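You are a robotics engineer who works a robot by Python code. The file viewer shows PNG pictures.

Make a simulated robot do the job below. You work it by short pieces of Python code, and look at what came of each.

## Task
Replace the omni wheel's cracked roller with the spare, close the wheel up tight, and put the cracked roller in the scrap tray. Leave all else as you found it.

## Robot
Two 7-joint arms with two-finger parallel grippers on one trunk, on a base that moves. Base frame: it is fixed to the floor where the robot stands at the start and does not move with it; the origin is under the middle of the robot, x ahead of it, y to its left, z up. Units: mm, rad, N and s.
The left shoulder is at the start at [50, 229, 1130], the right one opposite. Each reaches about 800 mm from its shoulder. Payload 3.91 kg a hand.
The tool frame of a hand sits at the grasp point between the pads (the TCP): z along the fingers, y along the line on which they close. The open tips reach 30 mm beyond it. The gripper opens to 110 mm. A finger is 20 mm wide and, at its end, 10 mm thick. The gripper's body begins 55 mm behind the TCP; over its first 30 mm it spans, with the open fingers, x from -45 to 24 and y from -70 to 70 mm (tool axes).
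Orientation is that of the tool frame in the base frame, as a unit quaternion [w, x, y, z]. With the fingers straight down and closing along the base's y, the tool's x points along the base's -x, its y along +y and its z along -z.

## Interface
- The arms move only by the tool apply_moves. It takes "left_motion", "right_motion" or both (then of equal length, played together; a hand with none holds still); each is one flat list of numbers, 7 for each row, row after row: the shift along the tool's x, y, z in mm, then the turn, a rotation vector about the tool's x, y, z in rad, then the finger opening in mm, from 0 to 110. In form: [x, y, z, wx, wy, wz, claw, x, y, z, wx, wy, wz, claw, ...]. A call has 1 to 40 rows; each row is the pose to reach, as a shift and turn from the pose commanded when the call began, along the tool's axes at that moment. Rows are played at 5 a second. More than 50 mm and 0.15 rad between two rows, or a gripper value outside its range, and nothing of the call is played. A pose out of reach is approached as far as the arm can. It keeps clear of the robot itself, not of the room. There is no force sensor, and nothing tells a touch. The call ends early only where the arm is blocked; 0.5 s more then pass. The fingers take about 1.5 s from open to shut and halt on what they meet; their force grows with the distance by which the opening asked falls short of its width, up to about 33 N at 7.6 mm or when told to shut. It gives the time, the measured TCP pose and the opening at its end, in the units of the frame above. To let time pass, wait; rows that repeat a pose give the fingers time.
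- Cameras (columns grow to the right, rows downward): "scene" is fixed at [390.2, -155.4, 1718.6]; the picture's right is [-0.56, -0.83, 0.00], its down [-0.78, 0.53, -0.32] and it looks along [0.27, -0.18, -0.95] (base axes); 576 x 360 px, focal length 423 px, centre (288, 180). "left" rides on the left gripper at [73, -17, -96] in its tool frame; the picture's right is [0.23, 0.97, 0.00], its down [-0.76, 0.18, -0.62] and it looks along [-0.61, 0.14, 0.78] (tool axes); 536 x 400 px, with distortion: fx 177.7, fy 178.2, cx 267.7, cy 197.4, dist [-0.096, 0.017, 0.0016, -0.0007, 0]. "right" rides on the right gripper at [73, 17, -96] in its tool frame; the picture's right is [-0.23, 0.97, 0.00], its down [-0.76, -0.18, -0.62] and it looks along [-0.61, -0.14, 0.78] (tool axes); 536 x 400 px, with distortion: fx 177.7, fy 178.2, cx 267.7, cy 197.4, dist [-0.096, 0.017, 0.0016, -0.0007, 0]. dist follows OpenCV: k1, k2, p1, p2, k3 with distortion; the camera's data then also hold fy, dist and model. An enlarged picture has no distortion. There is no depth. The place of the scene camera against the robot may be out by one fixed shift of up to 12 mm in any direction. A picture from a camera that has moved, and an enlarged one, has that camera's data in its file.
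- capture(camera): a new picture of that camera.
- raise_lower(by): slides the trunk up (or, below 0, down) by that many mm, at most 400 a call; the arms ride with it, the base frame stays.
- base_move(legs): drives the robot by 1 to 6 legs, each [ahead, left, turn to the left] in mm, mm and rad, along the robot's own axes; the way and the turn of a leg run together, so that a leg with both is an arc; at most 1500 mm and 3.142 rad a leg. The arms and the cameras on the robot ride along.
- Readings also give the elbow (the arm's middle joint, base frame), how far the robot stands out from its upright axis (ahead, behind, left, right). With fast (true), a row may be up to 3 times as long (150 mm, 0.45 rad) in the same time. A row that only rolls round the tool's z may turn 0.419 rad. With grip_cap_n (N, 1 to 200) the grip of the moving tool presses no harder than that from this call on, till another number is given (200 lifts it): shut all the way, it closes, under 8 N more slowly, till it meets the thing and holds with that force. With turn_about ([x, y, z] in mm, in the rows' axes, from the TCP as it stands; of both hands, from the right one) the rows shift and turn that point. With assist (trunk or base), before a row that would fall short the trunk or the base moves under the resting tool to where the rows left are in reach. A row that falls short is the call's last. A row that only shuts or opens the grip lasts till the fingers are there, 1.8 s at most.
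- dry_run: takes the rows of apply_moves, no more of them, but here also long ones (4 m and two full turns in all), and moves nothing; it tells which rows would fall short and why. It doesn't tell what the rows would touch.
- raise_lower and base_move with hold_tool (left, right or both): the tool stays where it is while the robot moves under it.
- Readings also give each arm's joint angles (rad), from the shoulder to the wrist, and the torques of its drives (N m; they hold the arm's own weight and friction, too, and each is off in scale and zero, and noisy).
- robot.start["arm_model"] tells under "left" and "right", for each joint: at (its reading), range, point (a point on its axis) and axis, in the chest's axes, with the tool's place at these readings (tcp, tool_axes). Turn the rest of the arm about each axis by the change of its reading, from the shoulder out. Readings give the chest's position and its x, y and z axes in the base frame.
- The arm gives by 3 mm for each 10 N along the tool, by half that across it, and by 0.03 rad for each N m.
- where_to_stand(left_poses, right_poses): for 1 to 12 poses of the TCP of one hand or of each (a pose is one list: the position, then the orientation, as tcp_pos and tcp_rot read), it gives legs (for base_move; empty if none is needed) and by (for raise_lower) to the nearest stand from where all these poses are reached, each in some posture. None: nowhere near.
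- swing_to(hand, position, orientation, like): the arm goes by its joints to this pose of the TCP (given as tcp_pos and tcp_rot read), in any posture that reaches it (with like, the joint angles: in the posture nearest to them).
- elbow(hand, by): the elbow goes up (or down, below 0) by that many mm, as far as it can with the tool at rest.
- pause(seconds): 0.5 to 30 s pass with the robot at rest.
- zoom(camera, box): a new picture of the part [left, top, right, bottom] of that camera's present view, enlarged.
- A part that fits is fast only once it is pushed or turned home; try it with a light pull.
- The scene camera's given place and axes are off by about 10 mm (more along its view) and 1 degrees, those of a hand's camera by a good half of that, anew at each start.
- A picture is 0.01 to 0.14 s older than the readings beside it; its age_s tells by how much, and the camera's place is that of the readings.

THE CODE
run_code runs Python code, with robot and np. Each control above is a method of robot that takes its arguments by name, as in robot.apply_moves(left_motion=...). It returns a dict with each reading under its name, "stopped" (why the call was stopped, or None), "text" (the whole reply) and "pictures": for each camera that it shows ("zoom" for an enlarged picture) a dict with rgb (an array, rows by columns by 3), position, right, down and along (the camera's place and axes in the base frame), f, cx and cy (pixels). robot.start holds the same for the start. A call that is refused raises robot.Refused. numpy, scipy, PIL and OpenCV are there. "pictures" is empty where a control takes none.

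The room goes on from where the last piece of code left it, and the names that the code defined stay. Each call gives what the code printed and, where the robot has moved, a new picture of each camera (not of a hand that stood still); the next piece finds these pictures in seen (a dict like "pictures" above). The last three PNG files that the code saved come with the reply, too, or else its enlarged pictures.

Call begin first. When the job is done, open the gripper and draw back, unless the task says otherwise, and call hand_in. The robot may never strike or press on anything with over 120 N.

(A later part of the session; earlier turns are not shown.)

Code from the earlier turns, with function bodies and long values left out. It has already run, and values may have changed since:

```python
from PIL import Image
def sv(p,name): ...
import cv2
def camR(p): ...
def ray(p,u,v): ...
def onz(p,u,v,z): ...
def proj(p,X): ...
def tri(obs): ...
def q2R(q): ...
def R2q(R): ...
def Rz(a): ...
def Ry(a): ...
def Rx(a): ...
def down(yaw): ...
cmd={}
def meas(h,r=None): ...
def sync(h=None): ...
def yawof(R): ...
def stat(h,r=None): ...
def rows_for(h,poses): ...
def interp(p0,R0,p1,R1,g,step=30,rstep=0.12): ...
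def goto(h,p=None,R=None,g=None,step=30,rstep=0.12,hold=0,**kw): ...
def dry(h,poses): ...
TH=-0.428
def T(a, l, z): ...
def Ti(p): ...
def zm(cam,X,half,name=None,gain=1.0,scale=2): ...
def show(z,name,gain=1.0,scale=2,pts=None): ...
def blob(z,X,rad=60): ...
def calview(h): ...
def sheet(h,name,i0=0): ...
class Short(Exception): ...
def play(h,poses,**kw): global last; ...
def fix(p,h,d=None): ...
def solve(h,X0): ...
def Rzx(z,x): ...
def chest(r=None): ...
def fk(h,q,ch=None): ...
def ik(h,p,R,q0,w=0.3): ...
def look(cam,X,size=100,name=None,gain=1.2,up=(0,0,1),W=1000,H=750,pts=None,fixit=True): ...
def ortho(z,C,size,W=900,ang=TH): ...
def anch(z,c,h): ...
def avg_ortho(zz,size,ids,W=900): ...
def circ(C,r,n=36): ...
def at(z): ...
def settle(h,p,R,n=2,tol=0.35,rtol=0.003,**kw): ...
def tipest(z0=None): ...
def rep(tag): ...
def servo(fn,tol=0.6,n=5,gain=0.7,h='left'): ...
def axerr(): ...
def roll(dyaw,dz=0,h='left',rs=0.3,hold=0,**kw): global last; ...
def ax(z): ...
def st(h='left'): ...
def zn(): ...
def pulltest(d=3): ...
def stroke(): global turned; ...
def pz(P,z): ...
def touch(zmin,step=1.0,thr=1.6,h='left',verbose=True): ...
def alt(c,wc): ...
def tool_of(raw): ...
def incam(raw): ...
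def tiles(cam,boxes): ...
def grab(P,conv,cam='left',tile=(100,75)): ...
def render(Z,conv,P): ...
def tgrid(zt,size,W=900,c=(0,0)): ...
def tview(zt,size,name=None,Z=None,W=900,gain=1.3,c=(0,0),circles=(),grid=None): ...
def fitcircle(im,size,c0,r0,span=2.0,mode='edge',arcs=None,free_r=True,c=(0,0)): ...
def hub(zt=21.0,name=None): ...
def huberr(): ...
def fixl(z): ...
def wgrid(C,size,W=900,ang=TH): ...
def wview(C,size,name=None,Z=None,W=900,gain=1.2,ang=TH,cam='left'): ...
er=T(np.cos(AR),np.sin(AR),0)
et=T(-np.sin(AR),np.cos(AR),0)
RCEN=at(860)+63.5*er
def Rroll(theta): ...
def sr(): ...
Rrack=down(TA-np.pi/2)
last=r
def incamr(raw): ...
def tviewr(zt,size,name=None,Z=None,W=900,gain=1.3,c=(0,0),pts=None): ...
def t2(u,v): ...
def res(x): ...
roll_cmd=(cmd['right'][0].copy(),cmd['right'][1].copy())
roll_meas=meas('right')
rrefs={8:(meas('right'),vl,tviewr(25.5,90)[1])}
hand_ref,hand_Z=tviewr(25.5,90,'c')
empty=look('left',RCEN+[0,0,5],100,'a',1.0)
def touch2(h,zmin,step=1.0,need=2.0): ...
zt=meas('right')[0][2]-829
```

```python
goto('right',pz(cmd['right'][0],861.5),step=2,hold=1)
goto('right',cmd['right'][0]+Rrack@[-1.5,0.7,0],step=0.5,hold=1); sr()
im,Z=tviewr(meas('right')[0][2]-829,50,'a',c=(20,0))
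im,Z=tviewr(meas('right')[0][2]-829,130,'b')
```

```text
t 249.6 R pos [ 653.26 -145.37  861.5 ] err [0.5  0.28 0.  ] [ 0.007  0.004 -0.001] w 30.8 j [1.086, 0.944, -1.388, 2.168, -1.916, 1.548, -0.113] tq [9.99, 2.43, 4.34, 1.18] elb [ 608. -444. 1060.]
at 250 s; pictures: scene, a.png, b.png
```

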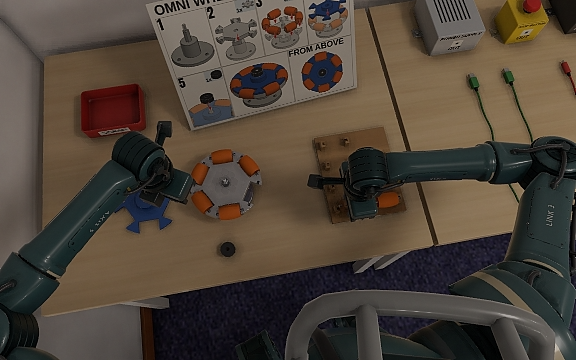

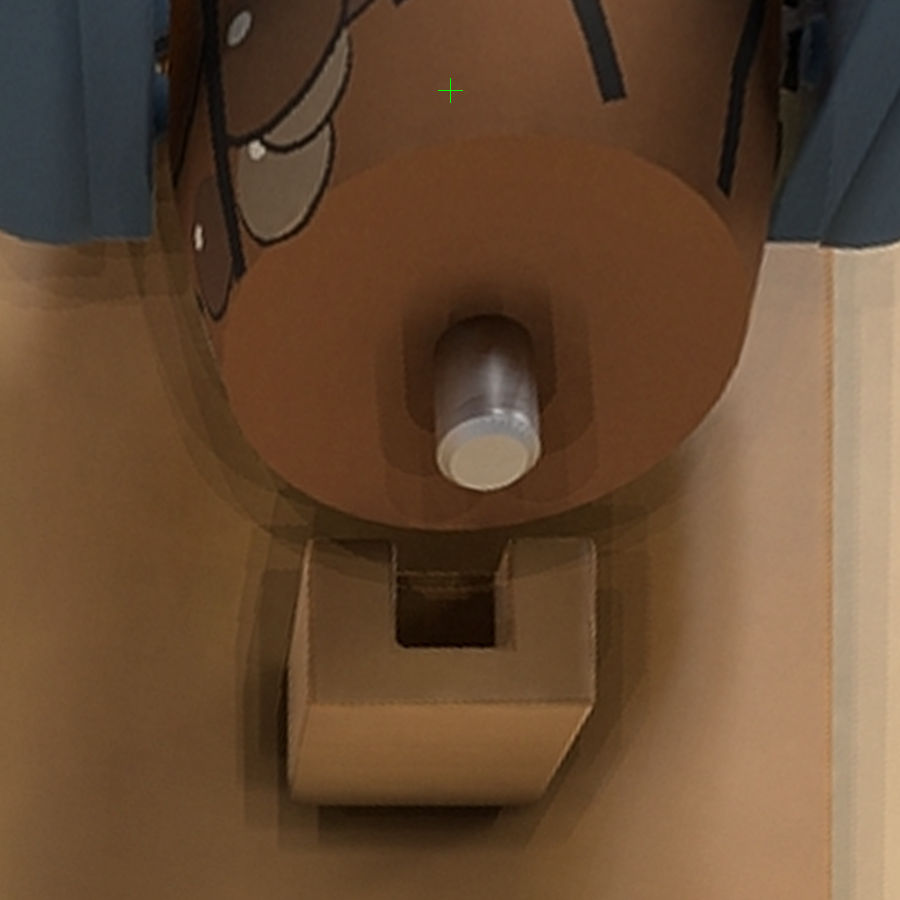

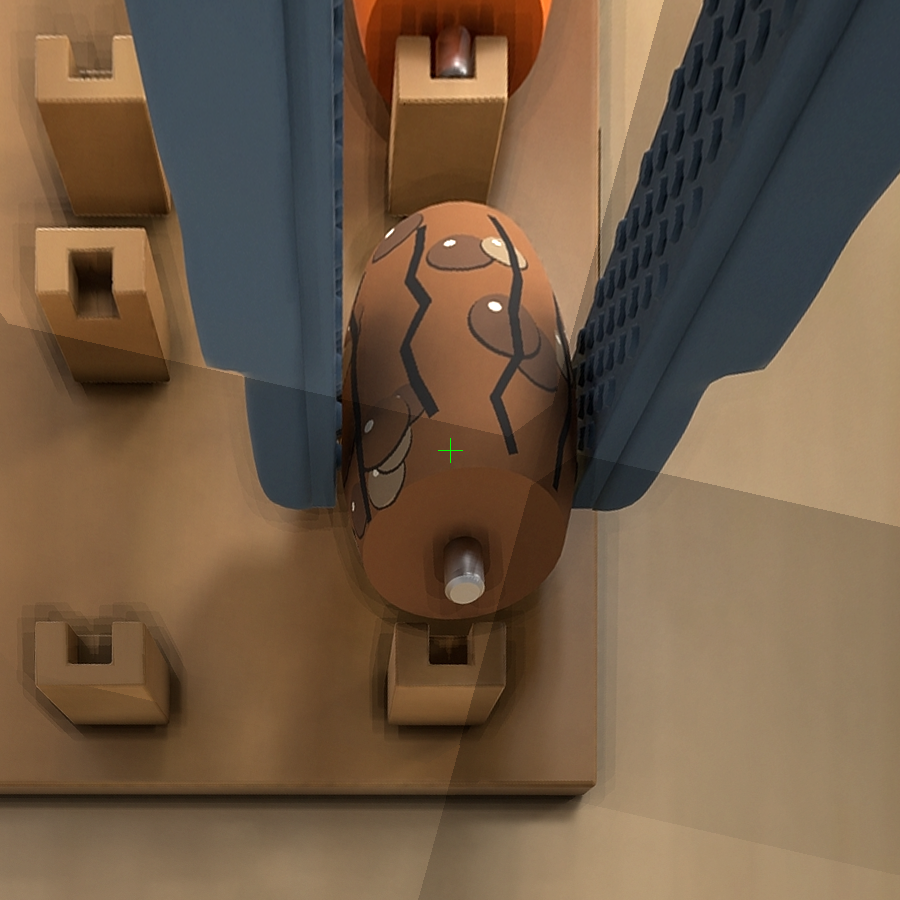

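```python
for z in [859.5,857.5,856]:
    goto('right',pz(cmd['right'][0],z),step=1,hold=1); sr()
im,Z=tviewr(meas('right')[0][2]-829,50,'a',c=(20,0))
```

```text
t 250.3 R pos [ 652.1  -146.68  861.7 ] err [-0.67 -1.03  2.2 ] [0.005 0.003 0.001] w 30.8 j [1.084, 0.948, -1.388, 2.169, -1.92, 1.545, -0.115] tq [9.05, 2.0, 4.05, 1.39] elb [ 607. -444. 1064.]
t 251.0 R pos [ 651.88 -147.88  859.2 ] err [-0.89 -2.23  1.7 ] [0.003 0.002 0.001] w 30.8 j [1.08, 0.944, -1.391, 2.166, -1.925, 1.545, -0.115] tq [7.99, 2.04, 3.43, 0.85] elb [ 604. -443. 1065.]
t 251.8 R pos [ 653.18 -146.4   858.4 ] err [ 0.42 -0.75  2.4 ] [0.005 0.003 0.001] w 30.8 j [1.079, 0.944, -1.393, 2.162, -1.927, 1.539, -0.117] tq [8.41, 3.02, 3.55, 0.54] elb [ 604. -443. 1065.]
at 252 s; pictures: scene, right, a.png
```

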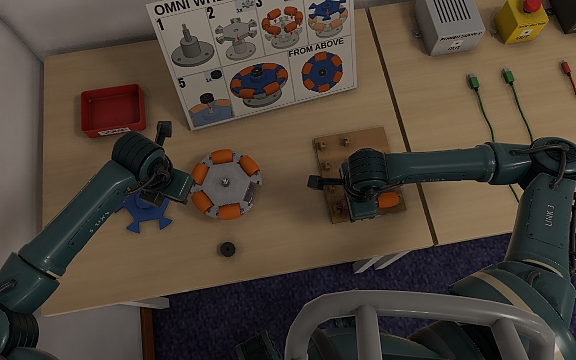

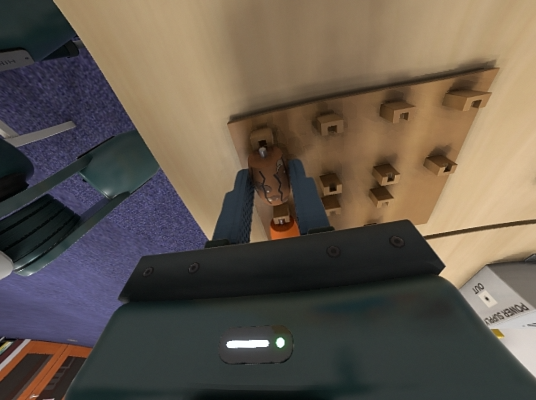

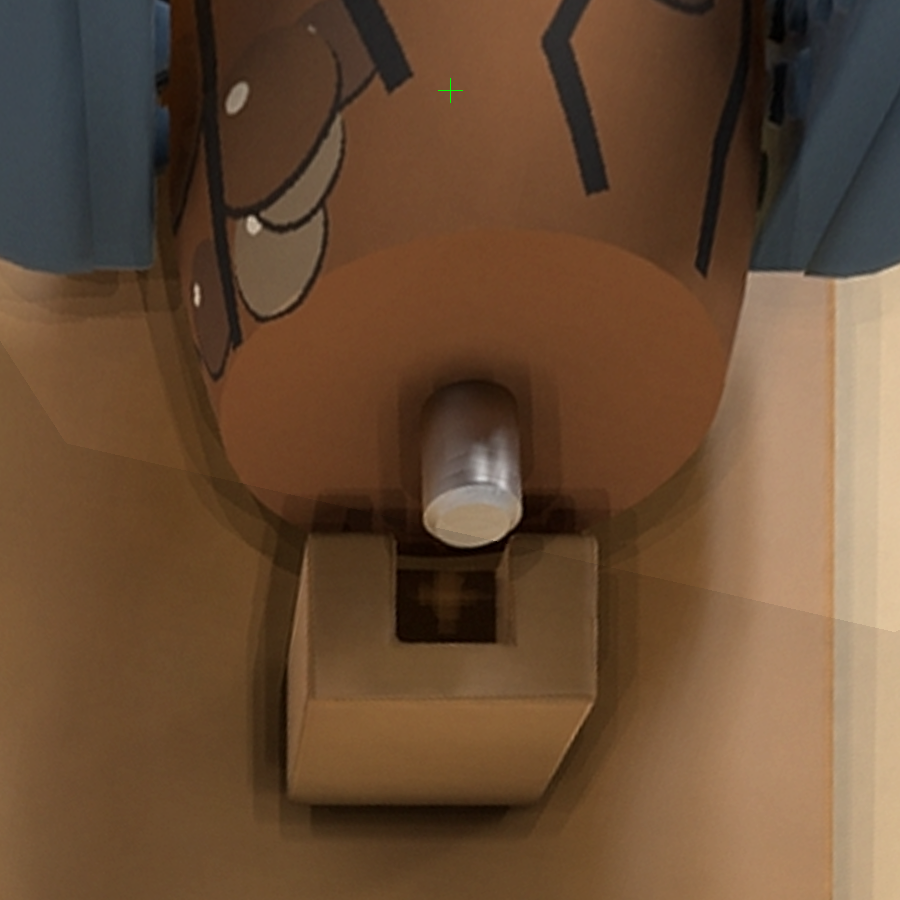

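```python
for z in [854,852,850.5]:
    goto('right',pz(cmd['right'][0],z),step=1,hold=1); sr()
im,Z=tviewr(meas('right')[0][2]-829,50,'a',c=(20,0))
im,Z=tviewr(25.5,90,'b')
```

```text
t 252.5 R pos [ 653.17 -146.62  855.3 ] err [ 0.41 -0.97  1.3 ] [ 0.007 -0.     0.001] w 30.8 j [1.073, 0.944, -1.395, 2.162, -1.934, 1.534, -0.117] tq [7.75, 2.45, 2.95, 0.71] elb [ 607. -445. 1060.]
t 253.2 R pos [ 652.28 -146.59  854.5 ] err [-0.48 -0.94  2.5 ] [ 0.007 -0.     0.001] w 30.8 j [1.07, 0.944, -1.396, 2.159, -1.939, 1.531, -0.119] tq [8.25, 2.61, 3.06, 0.9] elb [ 606. -443. 1060.]
t 253.9 R pos [ 652.63 -146.87  851.3 ] err [-0.14 -1.22  0.8 ] [0.008 0.003 0.001] w 30.8 j [1.068, 0.942, -1.398, 2.155, -1.939, 1.527, -0.12] tq [8.68, 3.11, 3.34, 0.74] elb [ 606. -443. 1060.]
at 254 s; pictures: scene, right, a.png, b.png
```

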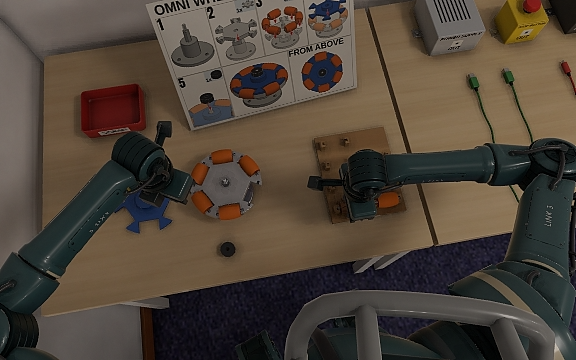

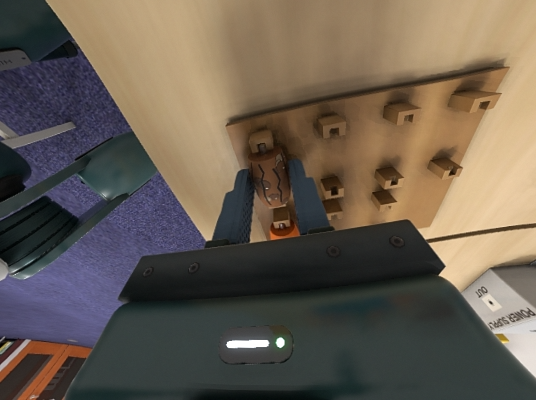

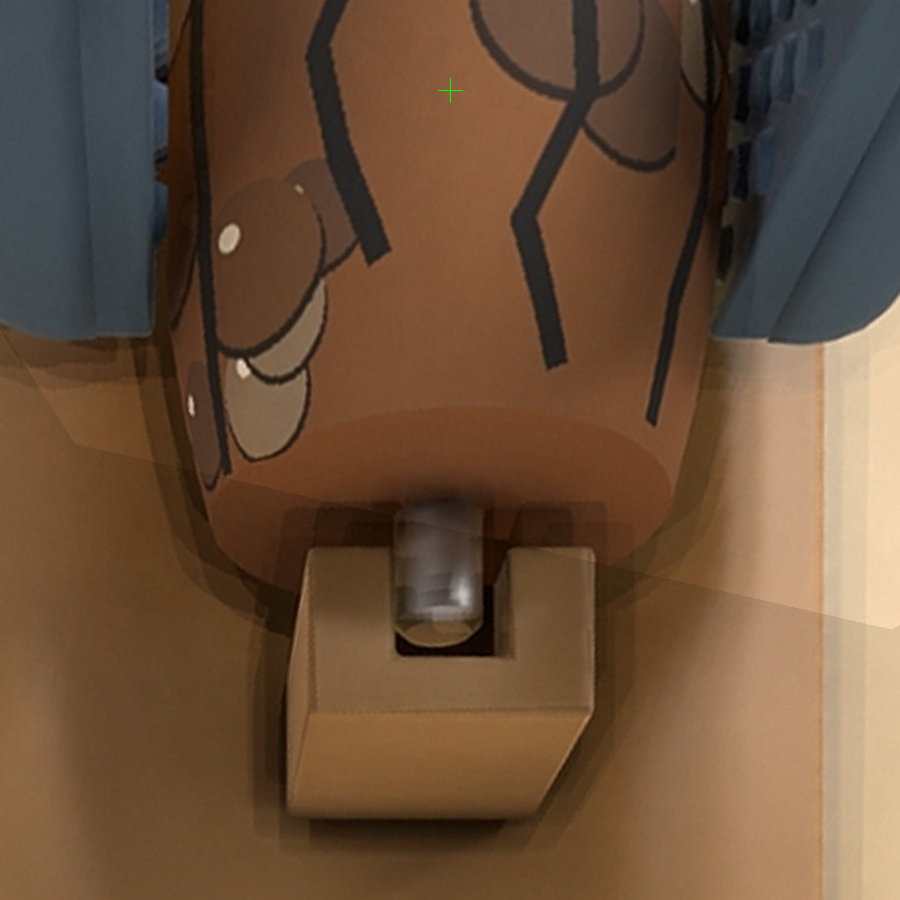

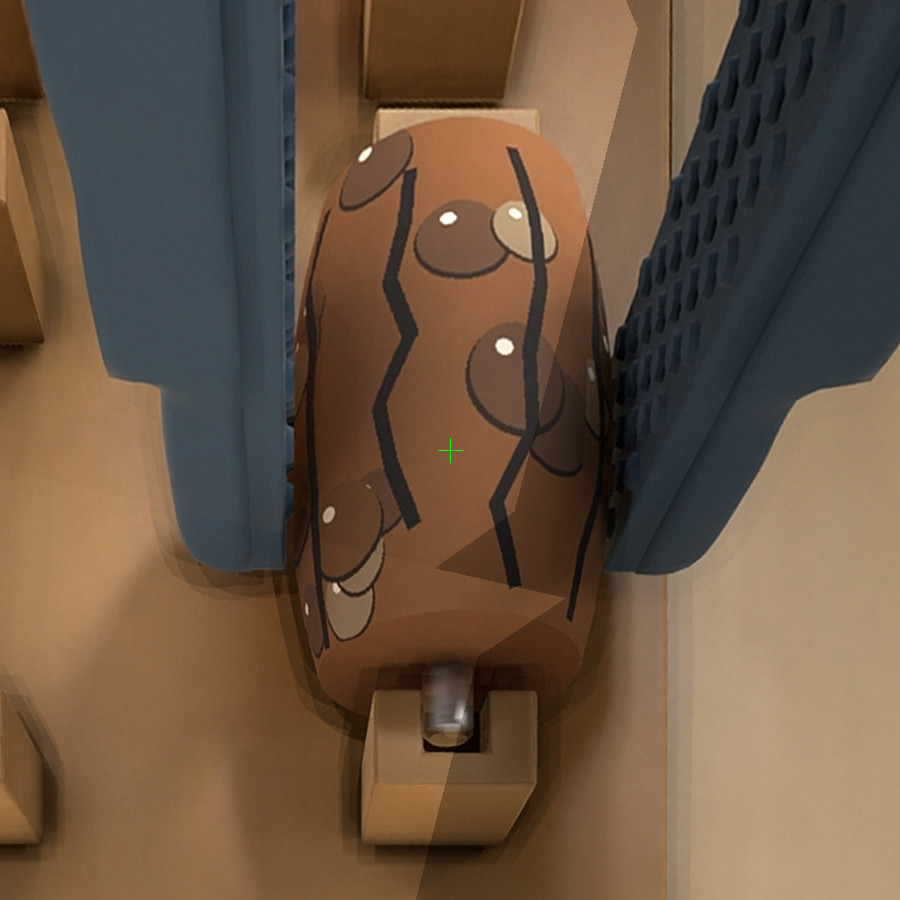

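```python
goto('right',pz(cmd['right'][0],849.3),step=1,hold=1); sr()
crack_cmd=cmd['right'][0].copy(); crack_meas=meas('right'); seatZ=tviewr(25.5,90)[1]
goto('right',pz(cmd['right'][0],850.3),g=40,hold=1); sr()
im,Z=tviewr(25.5,90,'a')
goto('right',pz(cmd['right'][0],885),step=10)
goto('right',cmd['right'][0]+Rrack@[-84,0,0],step=20); 
goto('right',pz(cmd['right'][0],868),step=6,hold=1); sr()
im,Z=tviewr(meas('right')[0][2]-825.5,90,'b')
```

```text
t 254.6 R pos [ 652.54 -146.91  851.2 ] err [-0.23 -1.27  1.9 ] [ 0.007 -0.     0.001] w 30.8 j [1.066, 0.942, -1.398, 2.157, -1.944, 1.527, -0.12] tq [7.58, 3.12, 2.59, 1.01] elb [ 606. -443. 1060.]
t 255.1 R pos [ 652.21 -147.4   851.  ] err [-0.56 -1.75  0.7 ] [0.004 0.001 0.001] w 39.9 j [1.063, 0.946, -1.4, 2.157, -1.946, 1.525, -0.12] tq [10.0, 2.56, 4.23, 1.85] elb [ 606. -446. 1059.]
t 258.9 R pos [ 653.41 -230.49  868.1 ] err [-1.29 -0.87  0.1 ] [0.004 0.001 0.001] w 39.9 j [1.037, 1.248, -1.339, 2.244, -1.871, 1.454, -0.321] tq [6.83, 3.3, 3.89, 1.47] elb [ 548. -511. 1098.]
at 259 s; pictures: scene, right, a.png, b.png
```

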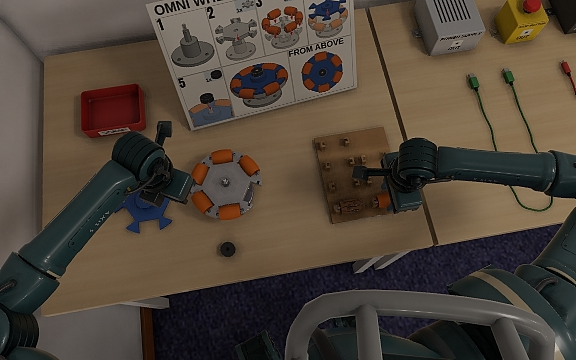

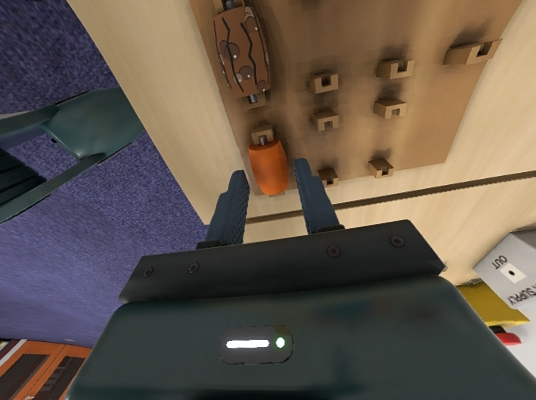

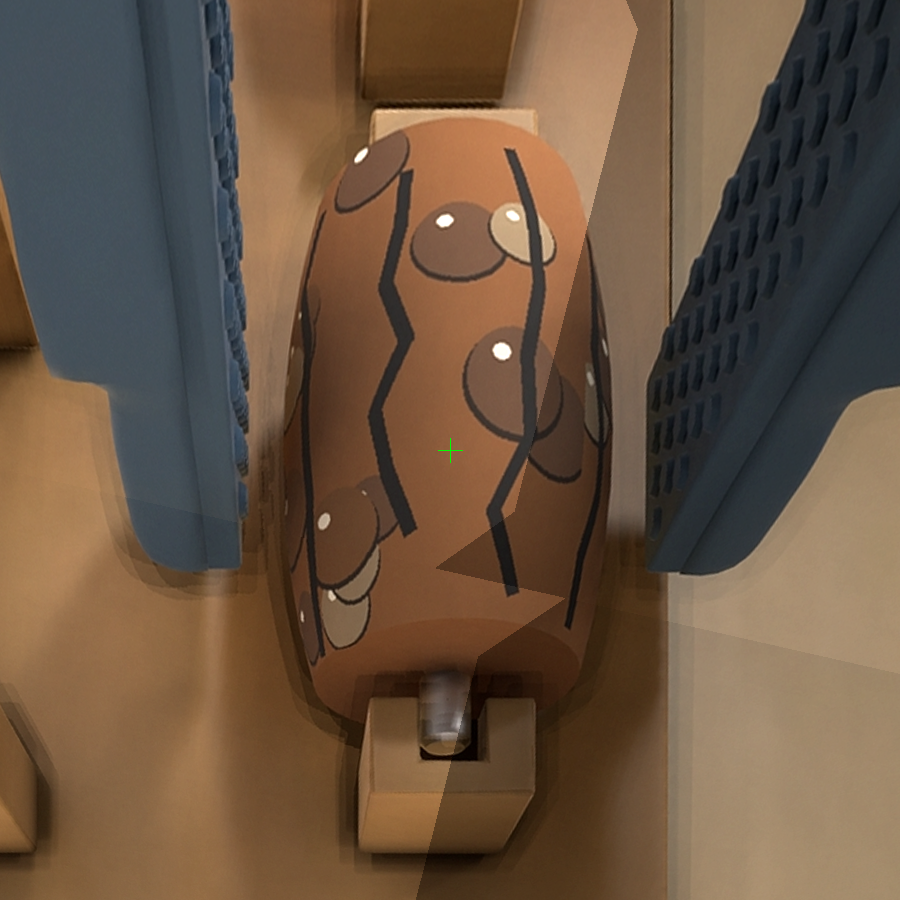

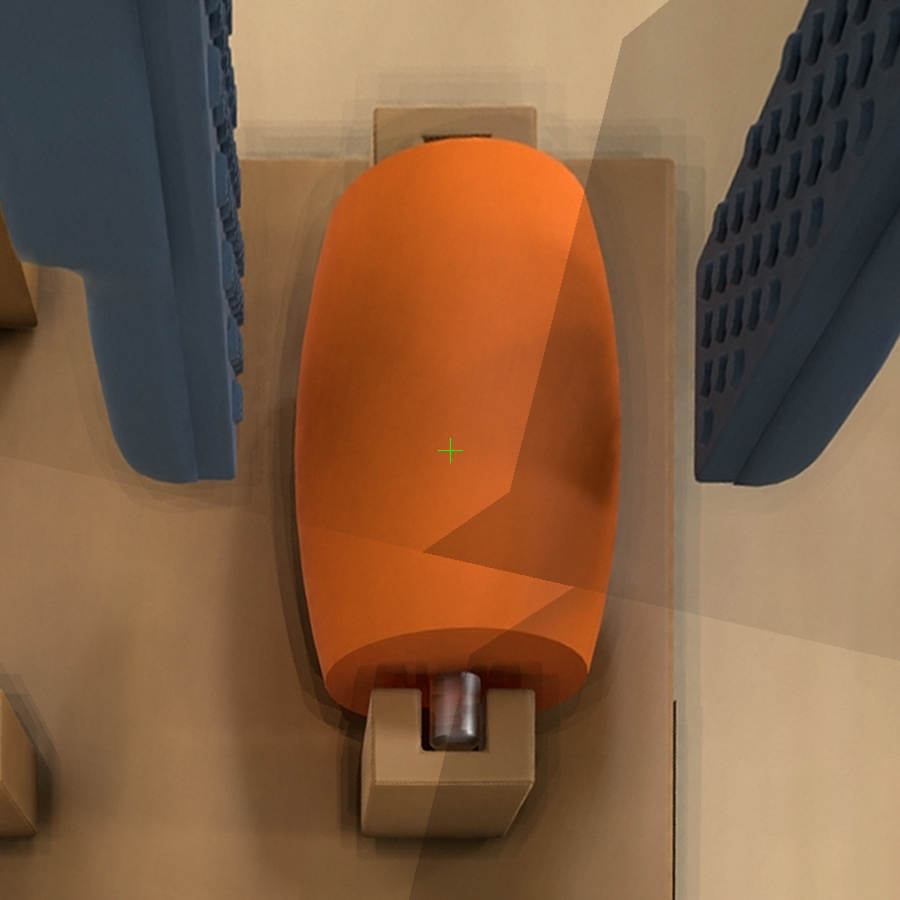

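```python
goto('right',pz(cmd['right'][0],850.3)+Rrack@[0.5,-0.5,0],step=4,hold=1); sr()
im,Z=tviewr(25.5,90)
def overlay(a,b,name,gain=1.3):
    e=cv2.Canny(cv2.GaussianBlur(b,(0,0),1.2),20,50); o=np.clip(a*gain,0,255).astype(np.uint8); o[e>0]=(0,255,0); Image.fromarray(o).save(name+'.png')
overlay(im,hand_ref,'a')
```

```text
t 260.3 R pos [ 654.36 -230.17  850.  ] err [ 0.17 -1.03 -0.3 ] [0.004 0.001 0.001] w 39.9 j [0.998, 1.234, -1.361, 2.224, -1.916, 1.415, -0.321] tq [7.44, 3.23, 3.97, 1.53] elb [ 550. -509. 1090.]
at 260 s; pictures: scene, right, a.png
```

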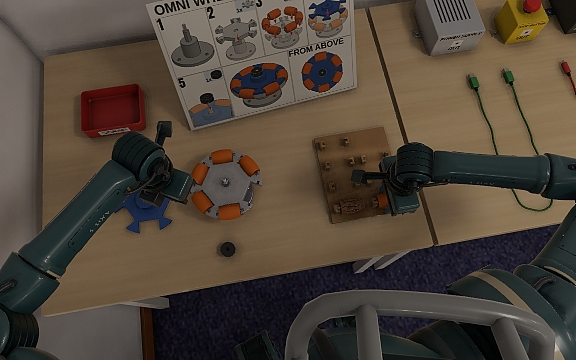

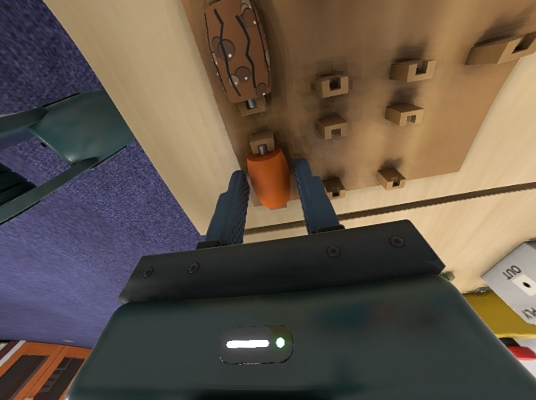

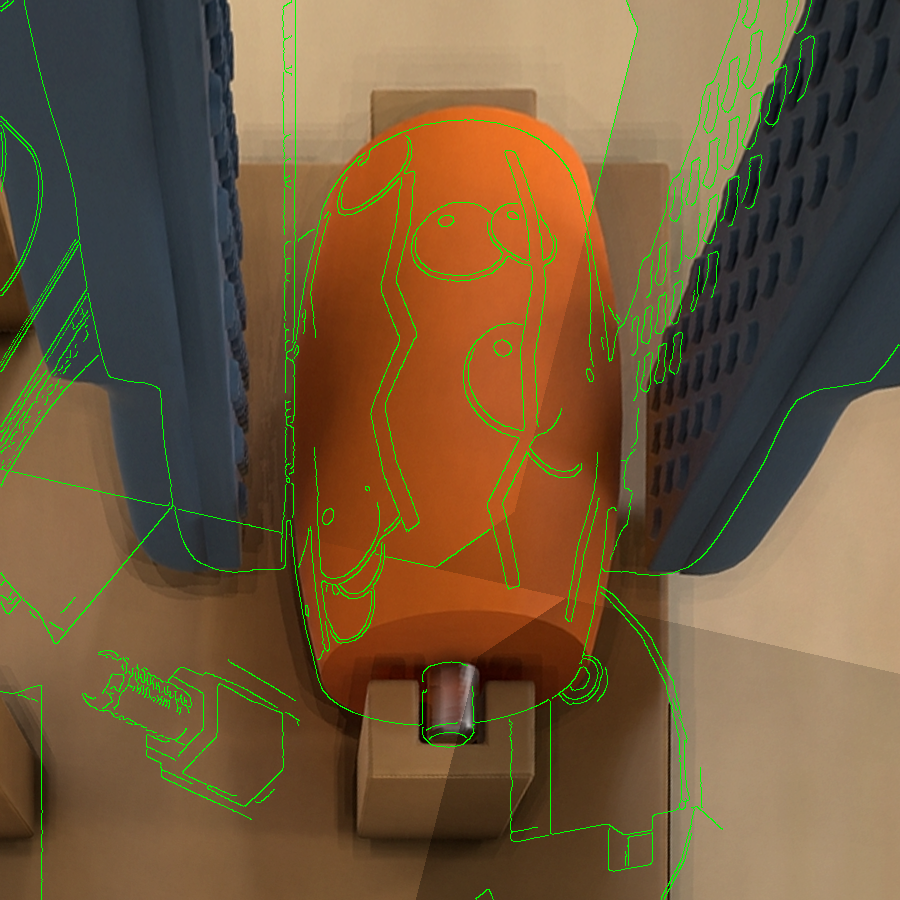

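```python
goto('right',cmd['right'][0]+Rrack@[0.4,-0.5,-0.9],hold=1); sr()
goto('right',g=0,hold=3,grip_cap_n=200); sr()
im,Z=tviewr(25.5,90); overlay(im,hand_ref,'a')
sp_cmd=cmd['right'][0].copy()
goto('right',sp_cmd+[0,0,8],step=1.5); goto('right',sp_cmd+[0,0,22],step=3); goto('right',sp_cmd+[0,0,70],step=15); sr()
spare_im,spare_Z=tviewr(25.5,90); overlay(spare_im,hand_ref,'b')
```

```text
t 260.8 R pos [ 654.33 -230.84  851.9 ] err [ 0.66 -2.09  0.7 ] [0.004 0.001 0.001] w 39.9 j [1.0, 1.236, -1.36, 2.225, -1.915, 1.419, -0.319] tq [7.74, 3.81, 3.9, 1.86] elb [ 548. -511. 1093.]
t 262.2 R pos [ 654.07 -230.74  852.1 ] err [ 0.39 -1.99  0.9 ] [0.004 0.001 0.001] w 30.4 j [1.0, 1.236, -1.36, 2.227, -1.916, 1.419, -0.318] tq [7.07, 3.11, 3.86, 1.74] elb [ 548. -511. 1093.]
t 266.2 R pos [ 653.65 -229.83  921.9 ] err [-0.02 -1.08  0.7 ] [0.004 0.001 0.001] w 30.4 j [1.124, 1.271, -1.243, 2.295, -1.73, 1.578, -0.312] tq [7.38, 2.48, 4.15, 0.41] elb [ 549. -512. 1112.]
at 266 s; pictures: scene, right, a.png, b.png
```

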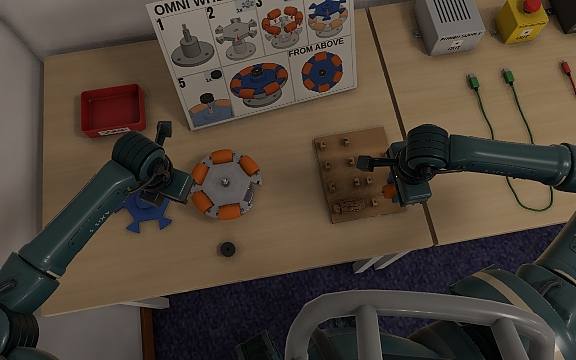

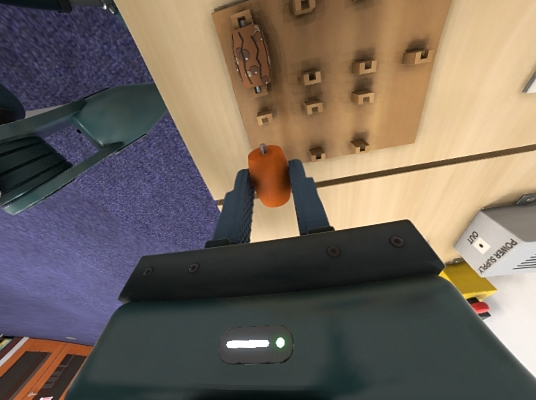

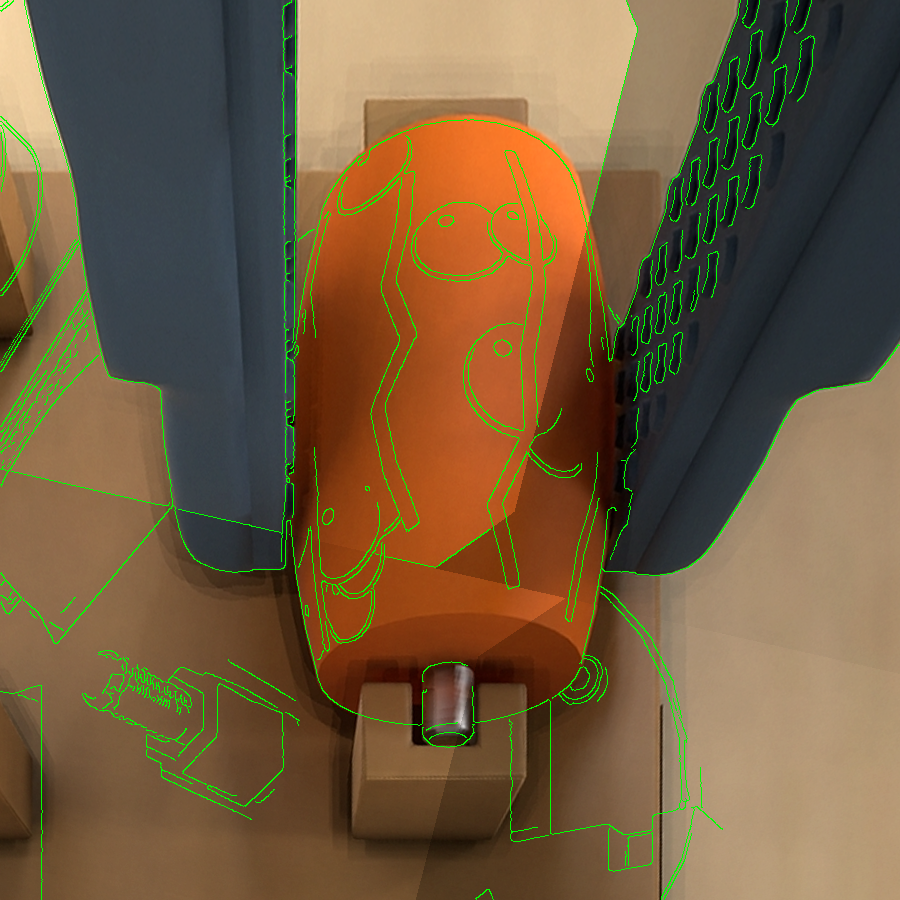

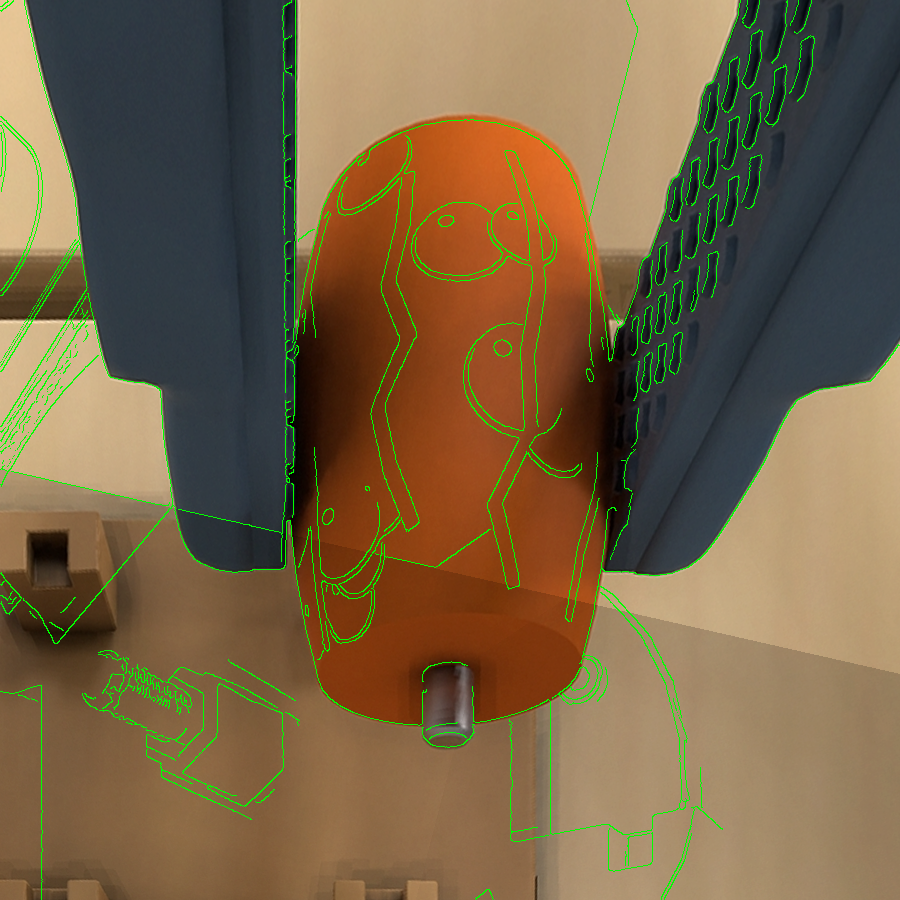

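```python
goto('right',T(660,-100,935),down(TH-1.0),step=25,rstep=0.1)
goto('right',roll_cmd[0]+[0,0,55],roll_cmd[1],step=20,rstep=0.1); sr()
goto('right',roll_cmd[0]+[0,0,22],step=6,hold=1); sr(); print(Ti(rrefs[20][0][0]),Ti(roll_meas[0]))
vl=look('left',RCEN+[0,0,5],100); overlay(vl['rgb'],rrefs[20][1]['rgb'],'a',1.1)
im,Z=tviewr(25.5,90); overlay(im,tviewr(25.5,90,Z=rrefs[20][2])[0],'b')
```

```text
t 269.8 R pos [693.06  44.47 934.5 ] err [-1.71 -2.31  0.26] [ 0.004 -0.004  0.001] w 30.4 j [1.182, 0.611, -1.351, 2.061, -2.215, 1.204, -0.918] tq [11.74, 0.61, 5.15, 1.38] elb [ 654. -350. 1055.]
t 271.4 R pos [693.5   45.44 901.2 ] err [-1.27 -1.34 -0.04] [ 0.006  0.    -0.002] w 30.4 j [1.121, 0.609, -1.388, 2.03, -2.29, 1.147, -0.922] tq [11.81, 0.26, 4.57, 1.79] elb [ 647. -349. 1038.]
[695.498  46.349 900.8  ] [693.878  44.84  880.6  ]
at 271 s; pictures: scene, right, a.png, b.png
```

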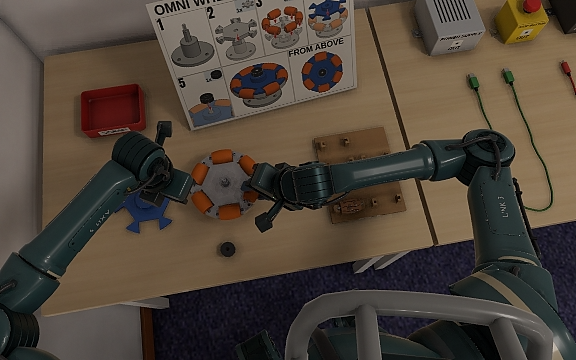

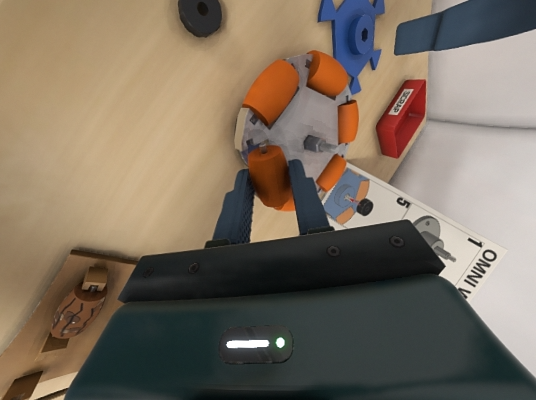

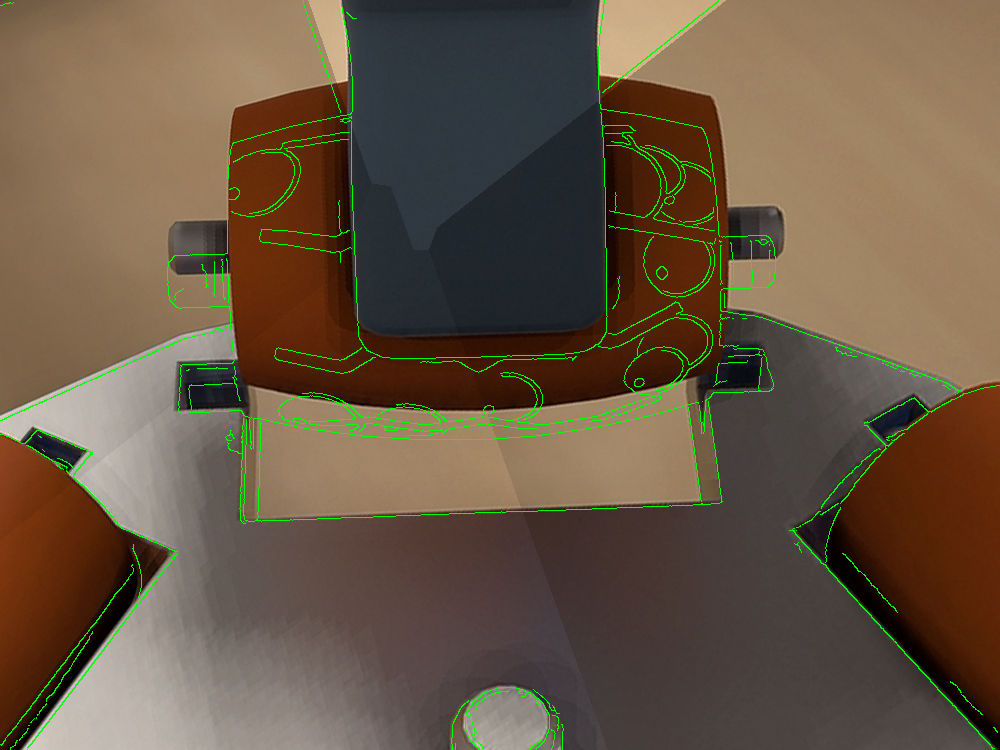

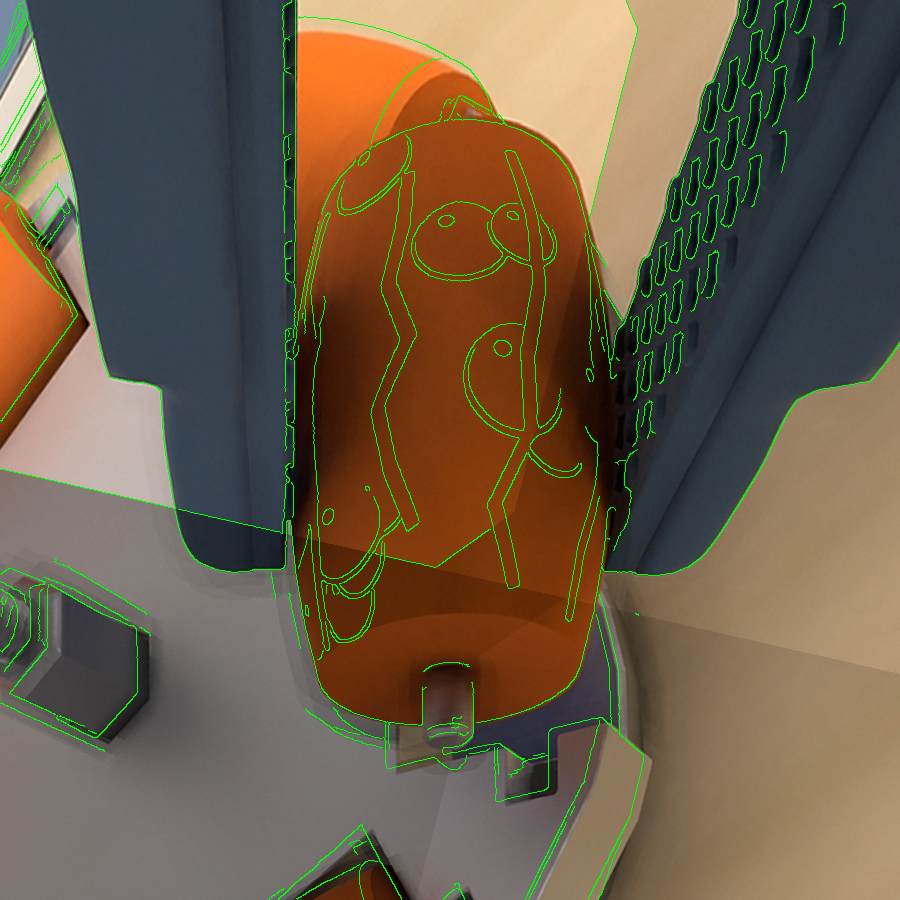

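```python
def loc(P): d=np.array(P)-RCEN; return np.array([d@et,d@er,d[2]])
E_pts={'Lo_out':(182,366),'Li_out':(249,364),'Li_in':(245,413),'Lo_in':(178,415),'Ri_out':(703,348),'Ro_out':(768,345),'Ro_in':(775,391),'Ri_in':(709,394),'NL':(242,523),'NR':(726,505),'OL':(249,325),'OR':(699,310)}
EP={k:onz(empty,u+.5,v+.5,863) for k,(u,v) in E_pts.items()}
for k in EP: print(k,loc(EP[k]))
SEAT=np.mean([EP[k] for k in ['Li_out','Li_in','Ri_out','Ri_in']],0)
sdir=(EP['Li_out']+EP['Li_in']+EP['NL']-EP['Ri_out']-EP['Ri_in']-EP['NR']); sdir/=np.linalg.norm(sdir); rdir=np.cross(sdir,[0,0,1.])
print(loc(SEAT),sdir@er,rdir@er)
def edges(im):
    g=cv2.GaussianBlur(np.log(im.astype(np.float32).sum(2)+20),(0,0),1.2); m=np.hypot(cv2.Sobel(g,-1,1,0),cv2.Sobel(g,-1,0,1)); return np.minimum(m,0.5)
Ee=edges(empty['rgb'])
def shiftL(v):
    E=edges(v['rgb']); out=[]
    for (l,t,r_,b) in [(20,420,190,570),(780,390,940,545)]:
        m=cv2.matchTemplate(E[t-20:b+20,l-20:r_+20],Ee[t:b,l:r_],cv2.TM_CCOEFF_NORMED); j=np.unravel_index(m.argmax(),m.shape); out.append((j[1]-20,j[0]-20,m.max()))
    return np.array(out)
def rollerL(name=None):
    v=look('left',RCEN+[0,0,5],100); sh=shiftL(v); du,dv=sh[:,:2].mean(0)
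    cam=dict(empty); cam['cx']=empty['cx']+du; cam['cy']=empty['cy']+dv
    dz=meas('right')[0][2]-roll_meas[0][2]
    im=cv2.GaussianBlur(v['rgb'].astype(np.float32),(0,0),0.8); o=(im[...,0]-im[...,2])/(im.sum(2)+8)+(im[...,0]-im[...,1])/(im.sum(2)+8)
    m=o>0.62
    C=SEAT+[0,0,-3+dz]; uc,vc=proj(cam,C)[0]; ss=[]
    for sg in (1,-1):
        vals=[]
        for rho in [-9,-7,-5,5,7,9]:
            # point on the end face, across the line of sight
            d=C-cam['position']; d/=np.linalg.norm(d); w=np.cross(sdir,d)
            S=np.arange(18,26,0.02); uv=proj(cam,C+np.outer(sg*S,sdir)+w*rho+(-d)*np.sqrt(169-rho*rho)*0.999)
            val=cv2.remap(o,(uv[:,0]-.5).astype(np.float32)[None],(uv[:,1]-.5).astype(np.float32)[None],cv2.INTER_LINEAR)[0]
            j=np.argmin(np.gradient(val)); vals.append(S[j])
        ss.append(np.median(vals))
    if name:
        pts=[C+sdir*s_ for s_ in(-28.5,-22,22,28.5)]+list(EP.values()); v2=dict(cam); v2['rgb']=v['rgb']; show(v2,name,1.3,1,pts)
    print('shift',sh.round(2).tolist(),'dz',round(dz,1),'ends',np.round(ss,2),'ds',round((ss[0]-ss[1])/2,2))
    return (ss[0]-ss[1])/2
rollerL('a')
```

```text
Lo_out [32.093  4.218  3.   ]
Li_out [25.307  4.238  3.   ]
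Li_in [25.471 -2.409  3.   ]
Lo_in [32.129 -2.423  3.   ]
Ri_out [-20.999   4.714   3.   ]
Ro_out [-27.689   4.882   3.   ]
Ro_in [-27.656  -1.465   3.   ]
Ri_in [-20.987  -1.618   3.   ]
NL [ 25.248 -16.466   3.   ]
NR [-21.201 -16.005   3.   ]
OL [25.499  9.728  3.   ]
OR [-21.109  10.119   3.   ]
[2.198 1.231 3.   ] -0.012412493256105654 0.9999229620381599
shift [[-5.0, -3.0, 0.95], [-1.0, -5.0, 0.88]] dz 20.6 ends [21.78 22.86] ds -0.54
at 271 s; pictures: a.png
```

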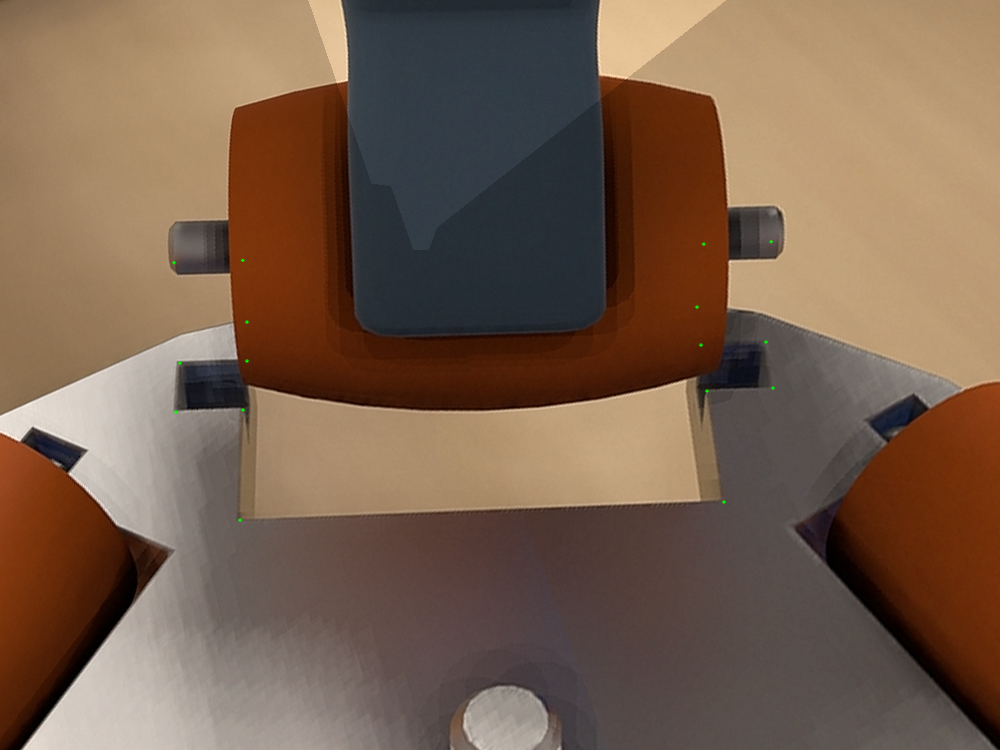

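```python
goto('right',cmd['right'][0]+0.5*sdir-0.8*rdir-[0,0,3],step=1.5,hold=1); ds=rollerL()
for k in range(5):
    if abs(ds)<0.35: break
    goto('right',cmd['right'][0]-0.7*ds*sdir,hold=1); ds=rollerL()
sr()
for k in range(4):
    if abs(ds)>0.6: break
    goto('right',cmd['right'][0]-0.5*ds*sdir-[0,0,1.2],hold=1); ds=rollerL('a')
sr()
im,Z=tviewr(25.5,90); overlay(im,spare_im,'b')
```

```text
shift [[-6.0, -3.0, 0.94], [-1.0, -5.0, 0.88]] dz 17.8 ends [22.82 22.01] ds 0.4
shift [[-5.0, -3.0, 0.94], [-1.0, -5.0, 0.88]] dz 17.6 ends [22.9  21.98] ds 0.46
shift [[-5.0, -3.0, 0.95], [0.0, -5.0, 0.87]] dz 18.0 ends [21.87 22.91] ds -0.52
shift [[-6.0, -3.0, 0.94], [-1.0, -5.0, 0.87]] dz 19.1 ends [22.35 22.15] ds 0.1
t 273.8 R pos [695.18  44.88 899.7 ] err [-0.19 -2.47  1.46] [ 0.006  0.    -0.002] w 30.4 j [1.115, 0.609, -1.391, 2.023, -2.293, 1.14, -0.925] tq [12.36, 0.9, 5.08, 1.59] elb [ 647. -353. 1039.]
shift [[-5.0, -3.0, 0.93], [-1.0, -5.0, 0.87]] dz 18.2 ends [22.76 21.77] ds 0.49
shift [[-6.0, -3.0, 0.95], [-1.0, -5.0, 0.87]] dz 14.9 ends [21.88 22.96] ds -0.54
shift [[-5.0, -3.0, 0.93], [-1.0, -5.0, 0.87]] dz 14.8 ends [22.67 22.1 ] ds 0.28
shift [[-5.0, -3.0, 0.93], [-1.0, -5.0, 0.87]] dz 13.6 ends [22.9  21.83] ds 0.53
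t 275.8 R pos [695.96  45.57 894.2 ] err [ 0.74 -1.87  0.76] [ 0.007 -0.002 -0.003] w 30.4 j [1.108, 0.609, -1.396, 2.018, -2.304, 1.131, -0.925] tq [11.91, 0.07, 4.82, 1.87] elb [ 642. -351. 1035.]
at 276 s; pictures: scene, right, a.png, b.png
```

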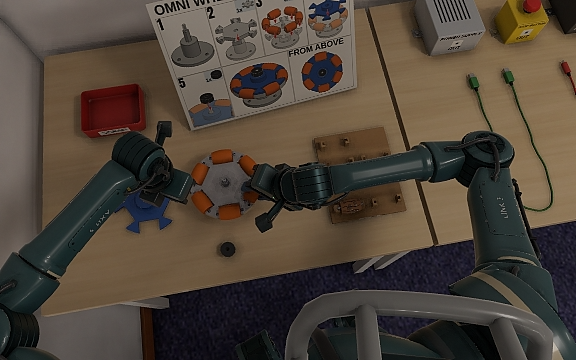

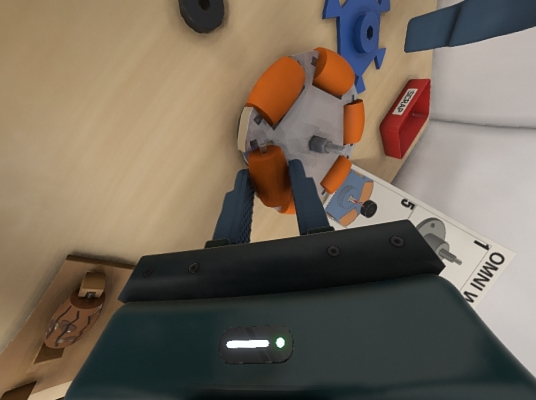

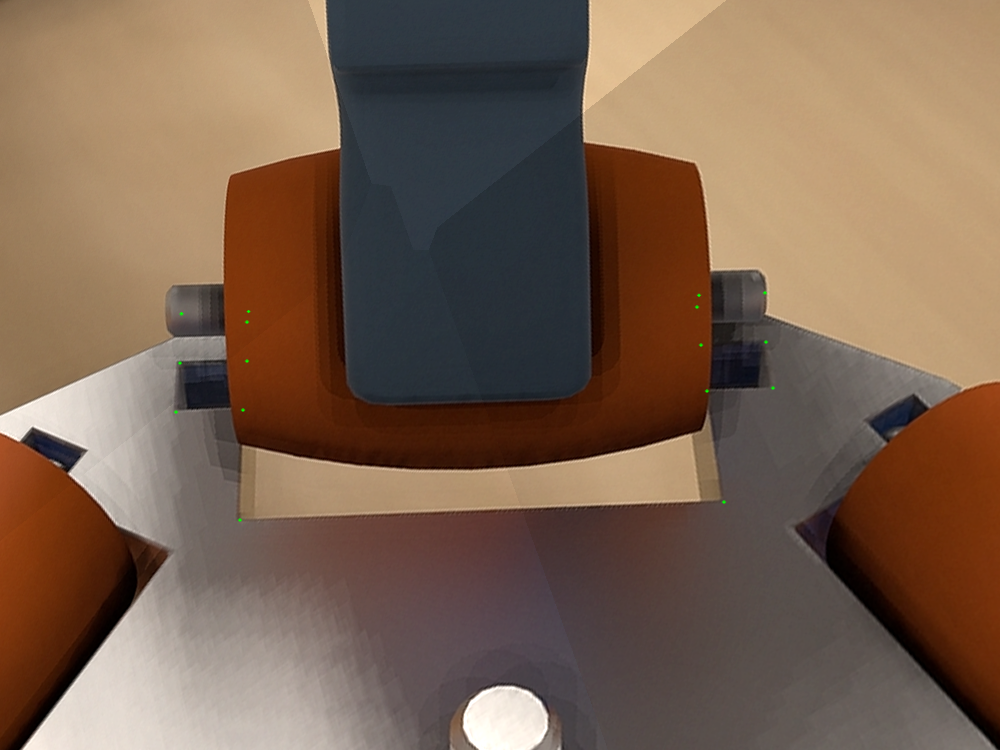

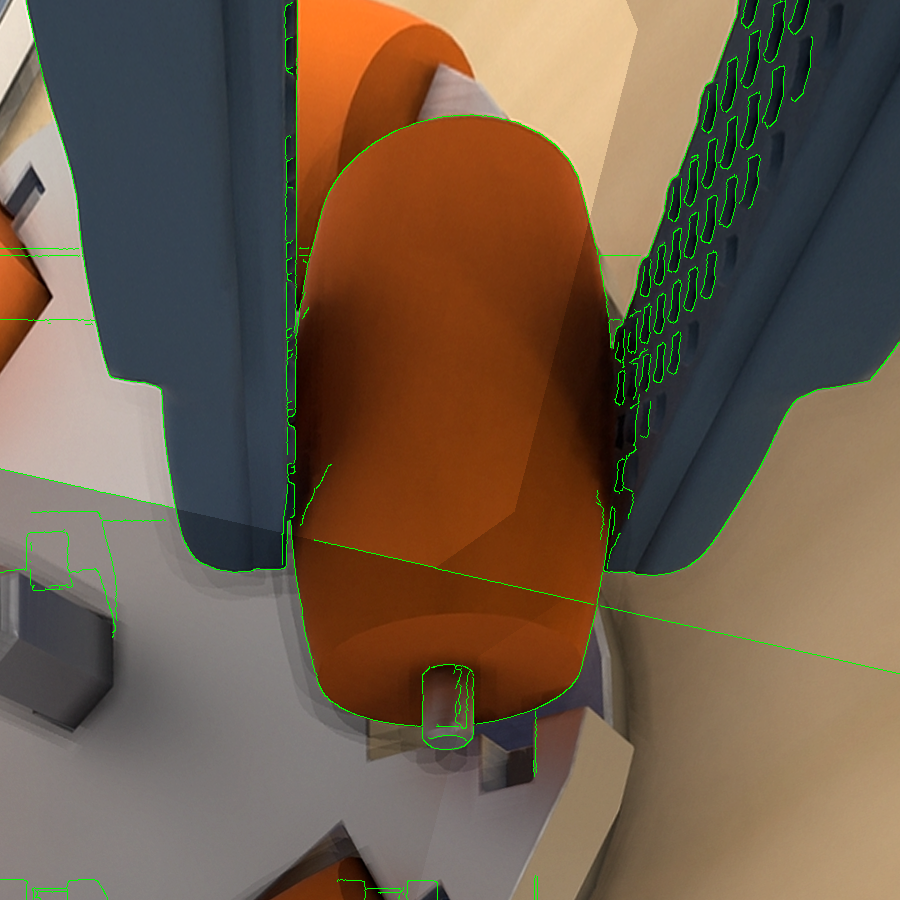

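```python
goto('right',cmd['right'][0]-0.3*sdir-[0,0,3],step=1,hold=1); ds=rollerL()
goto('right',cmd['right'][0]-0.4*ds*sdir-[0,0,3],step=1,hold=1); ds=rollerL('a'); sr()
im,Z=tviewr(25.5,50,'b',c=(20,0))
```

```text
shift [[-5.0, -3.0, 0.93], [-1.0, -5.0, 0.85]] dz 10.7 ends [22.14 22.55] ds -0.2
shift [[-5.0, -3.0, 0.92], [-1.0, -5.0, 0.84]] dz 7.0 ends [22.13 22.61] ds -0.24
t 278.0 R pos [694.94  45.88 887.6 ] err [-0.08 -1.66  0.16] [ 0.007 -0.001  0.   ] w 30.4 j [1.096, 0.606, -1.403, 2.011, -2.32, 1.122, -0.925] tq [11.73, 0.17, 4.61, 2.04] elb [ 645. -348. 1031.]
at 278 s; pictures: scene, right, a.png, b.png
```

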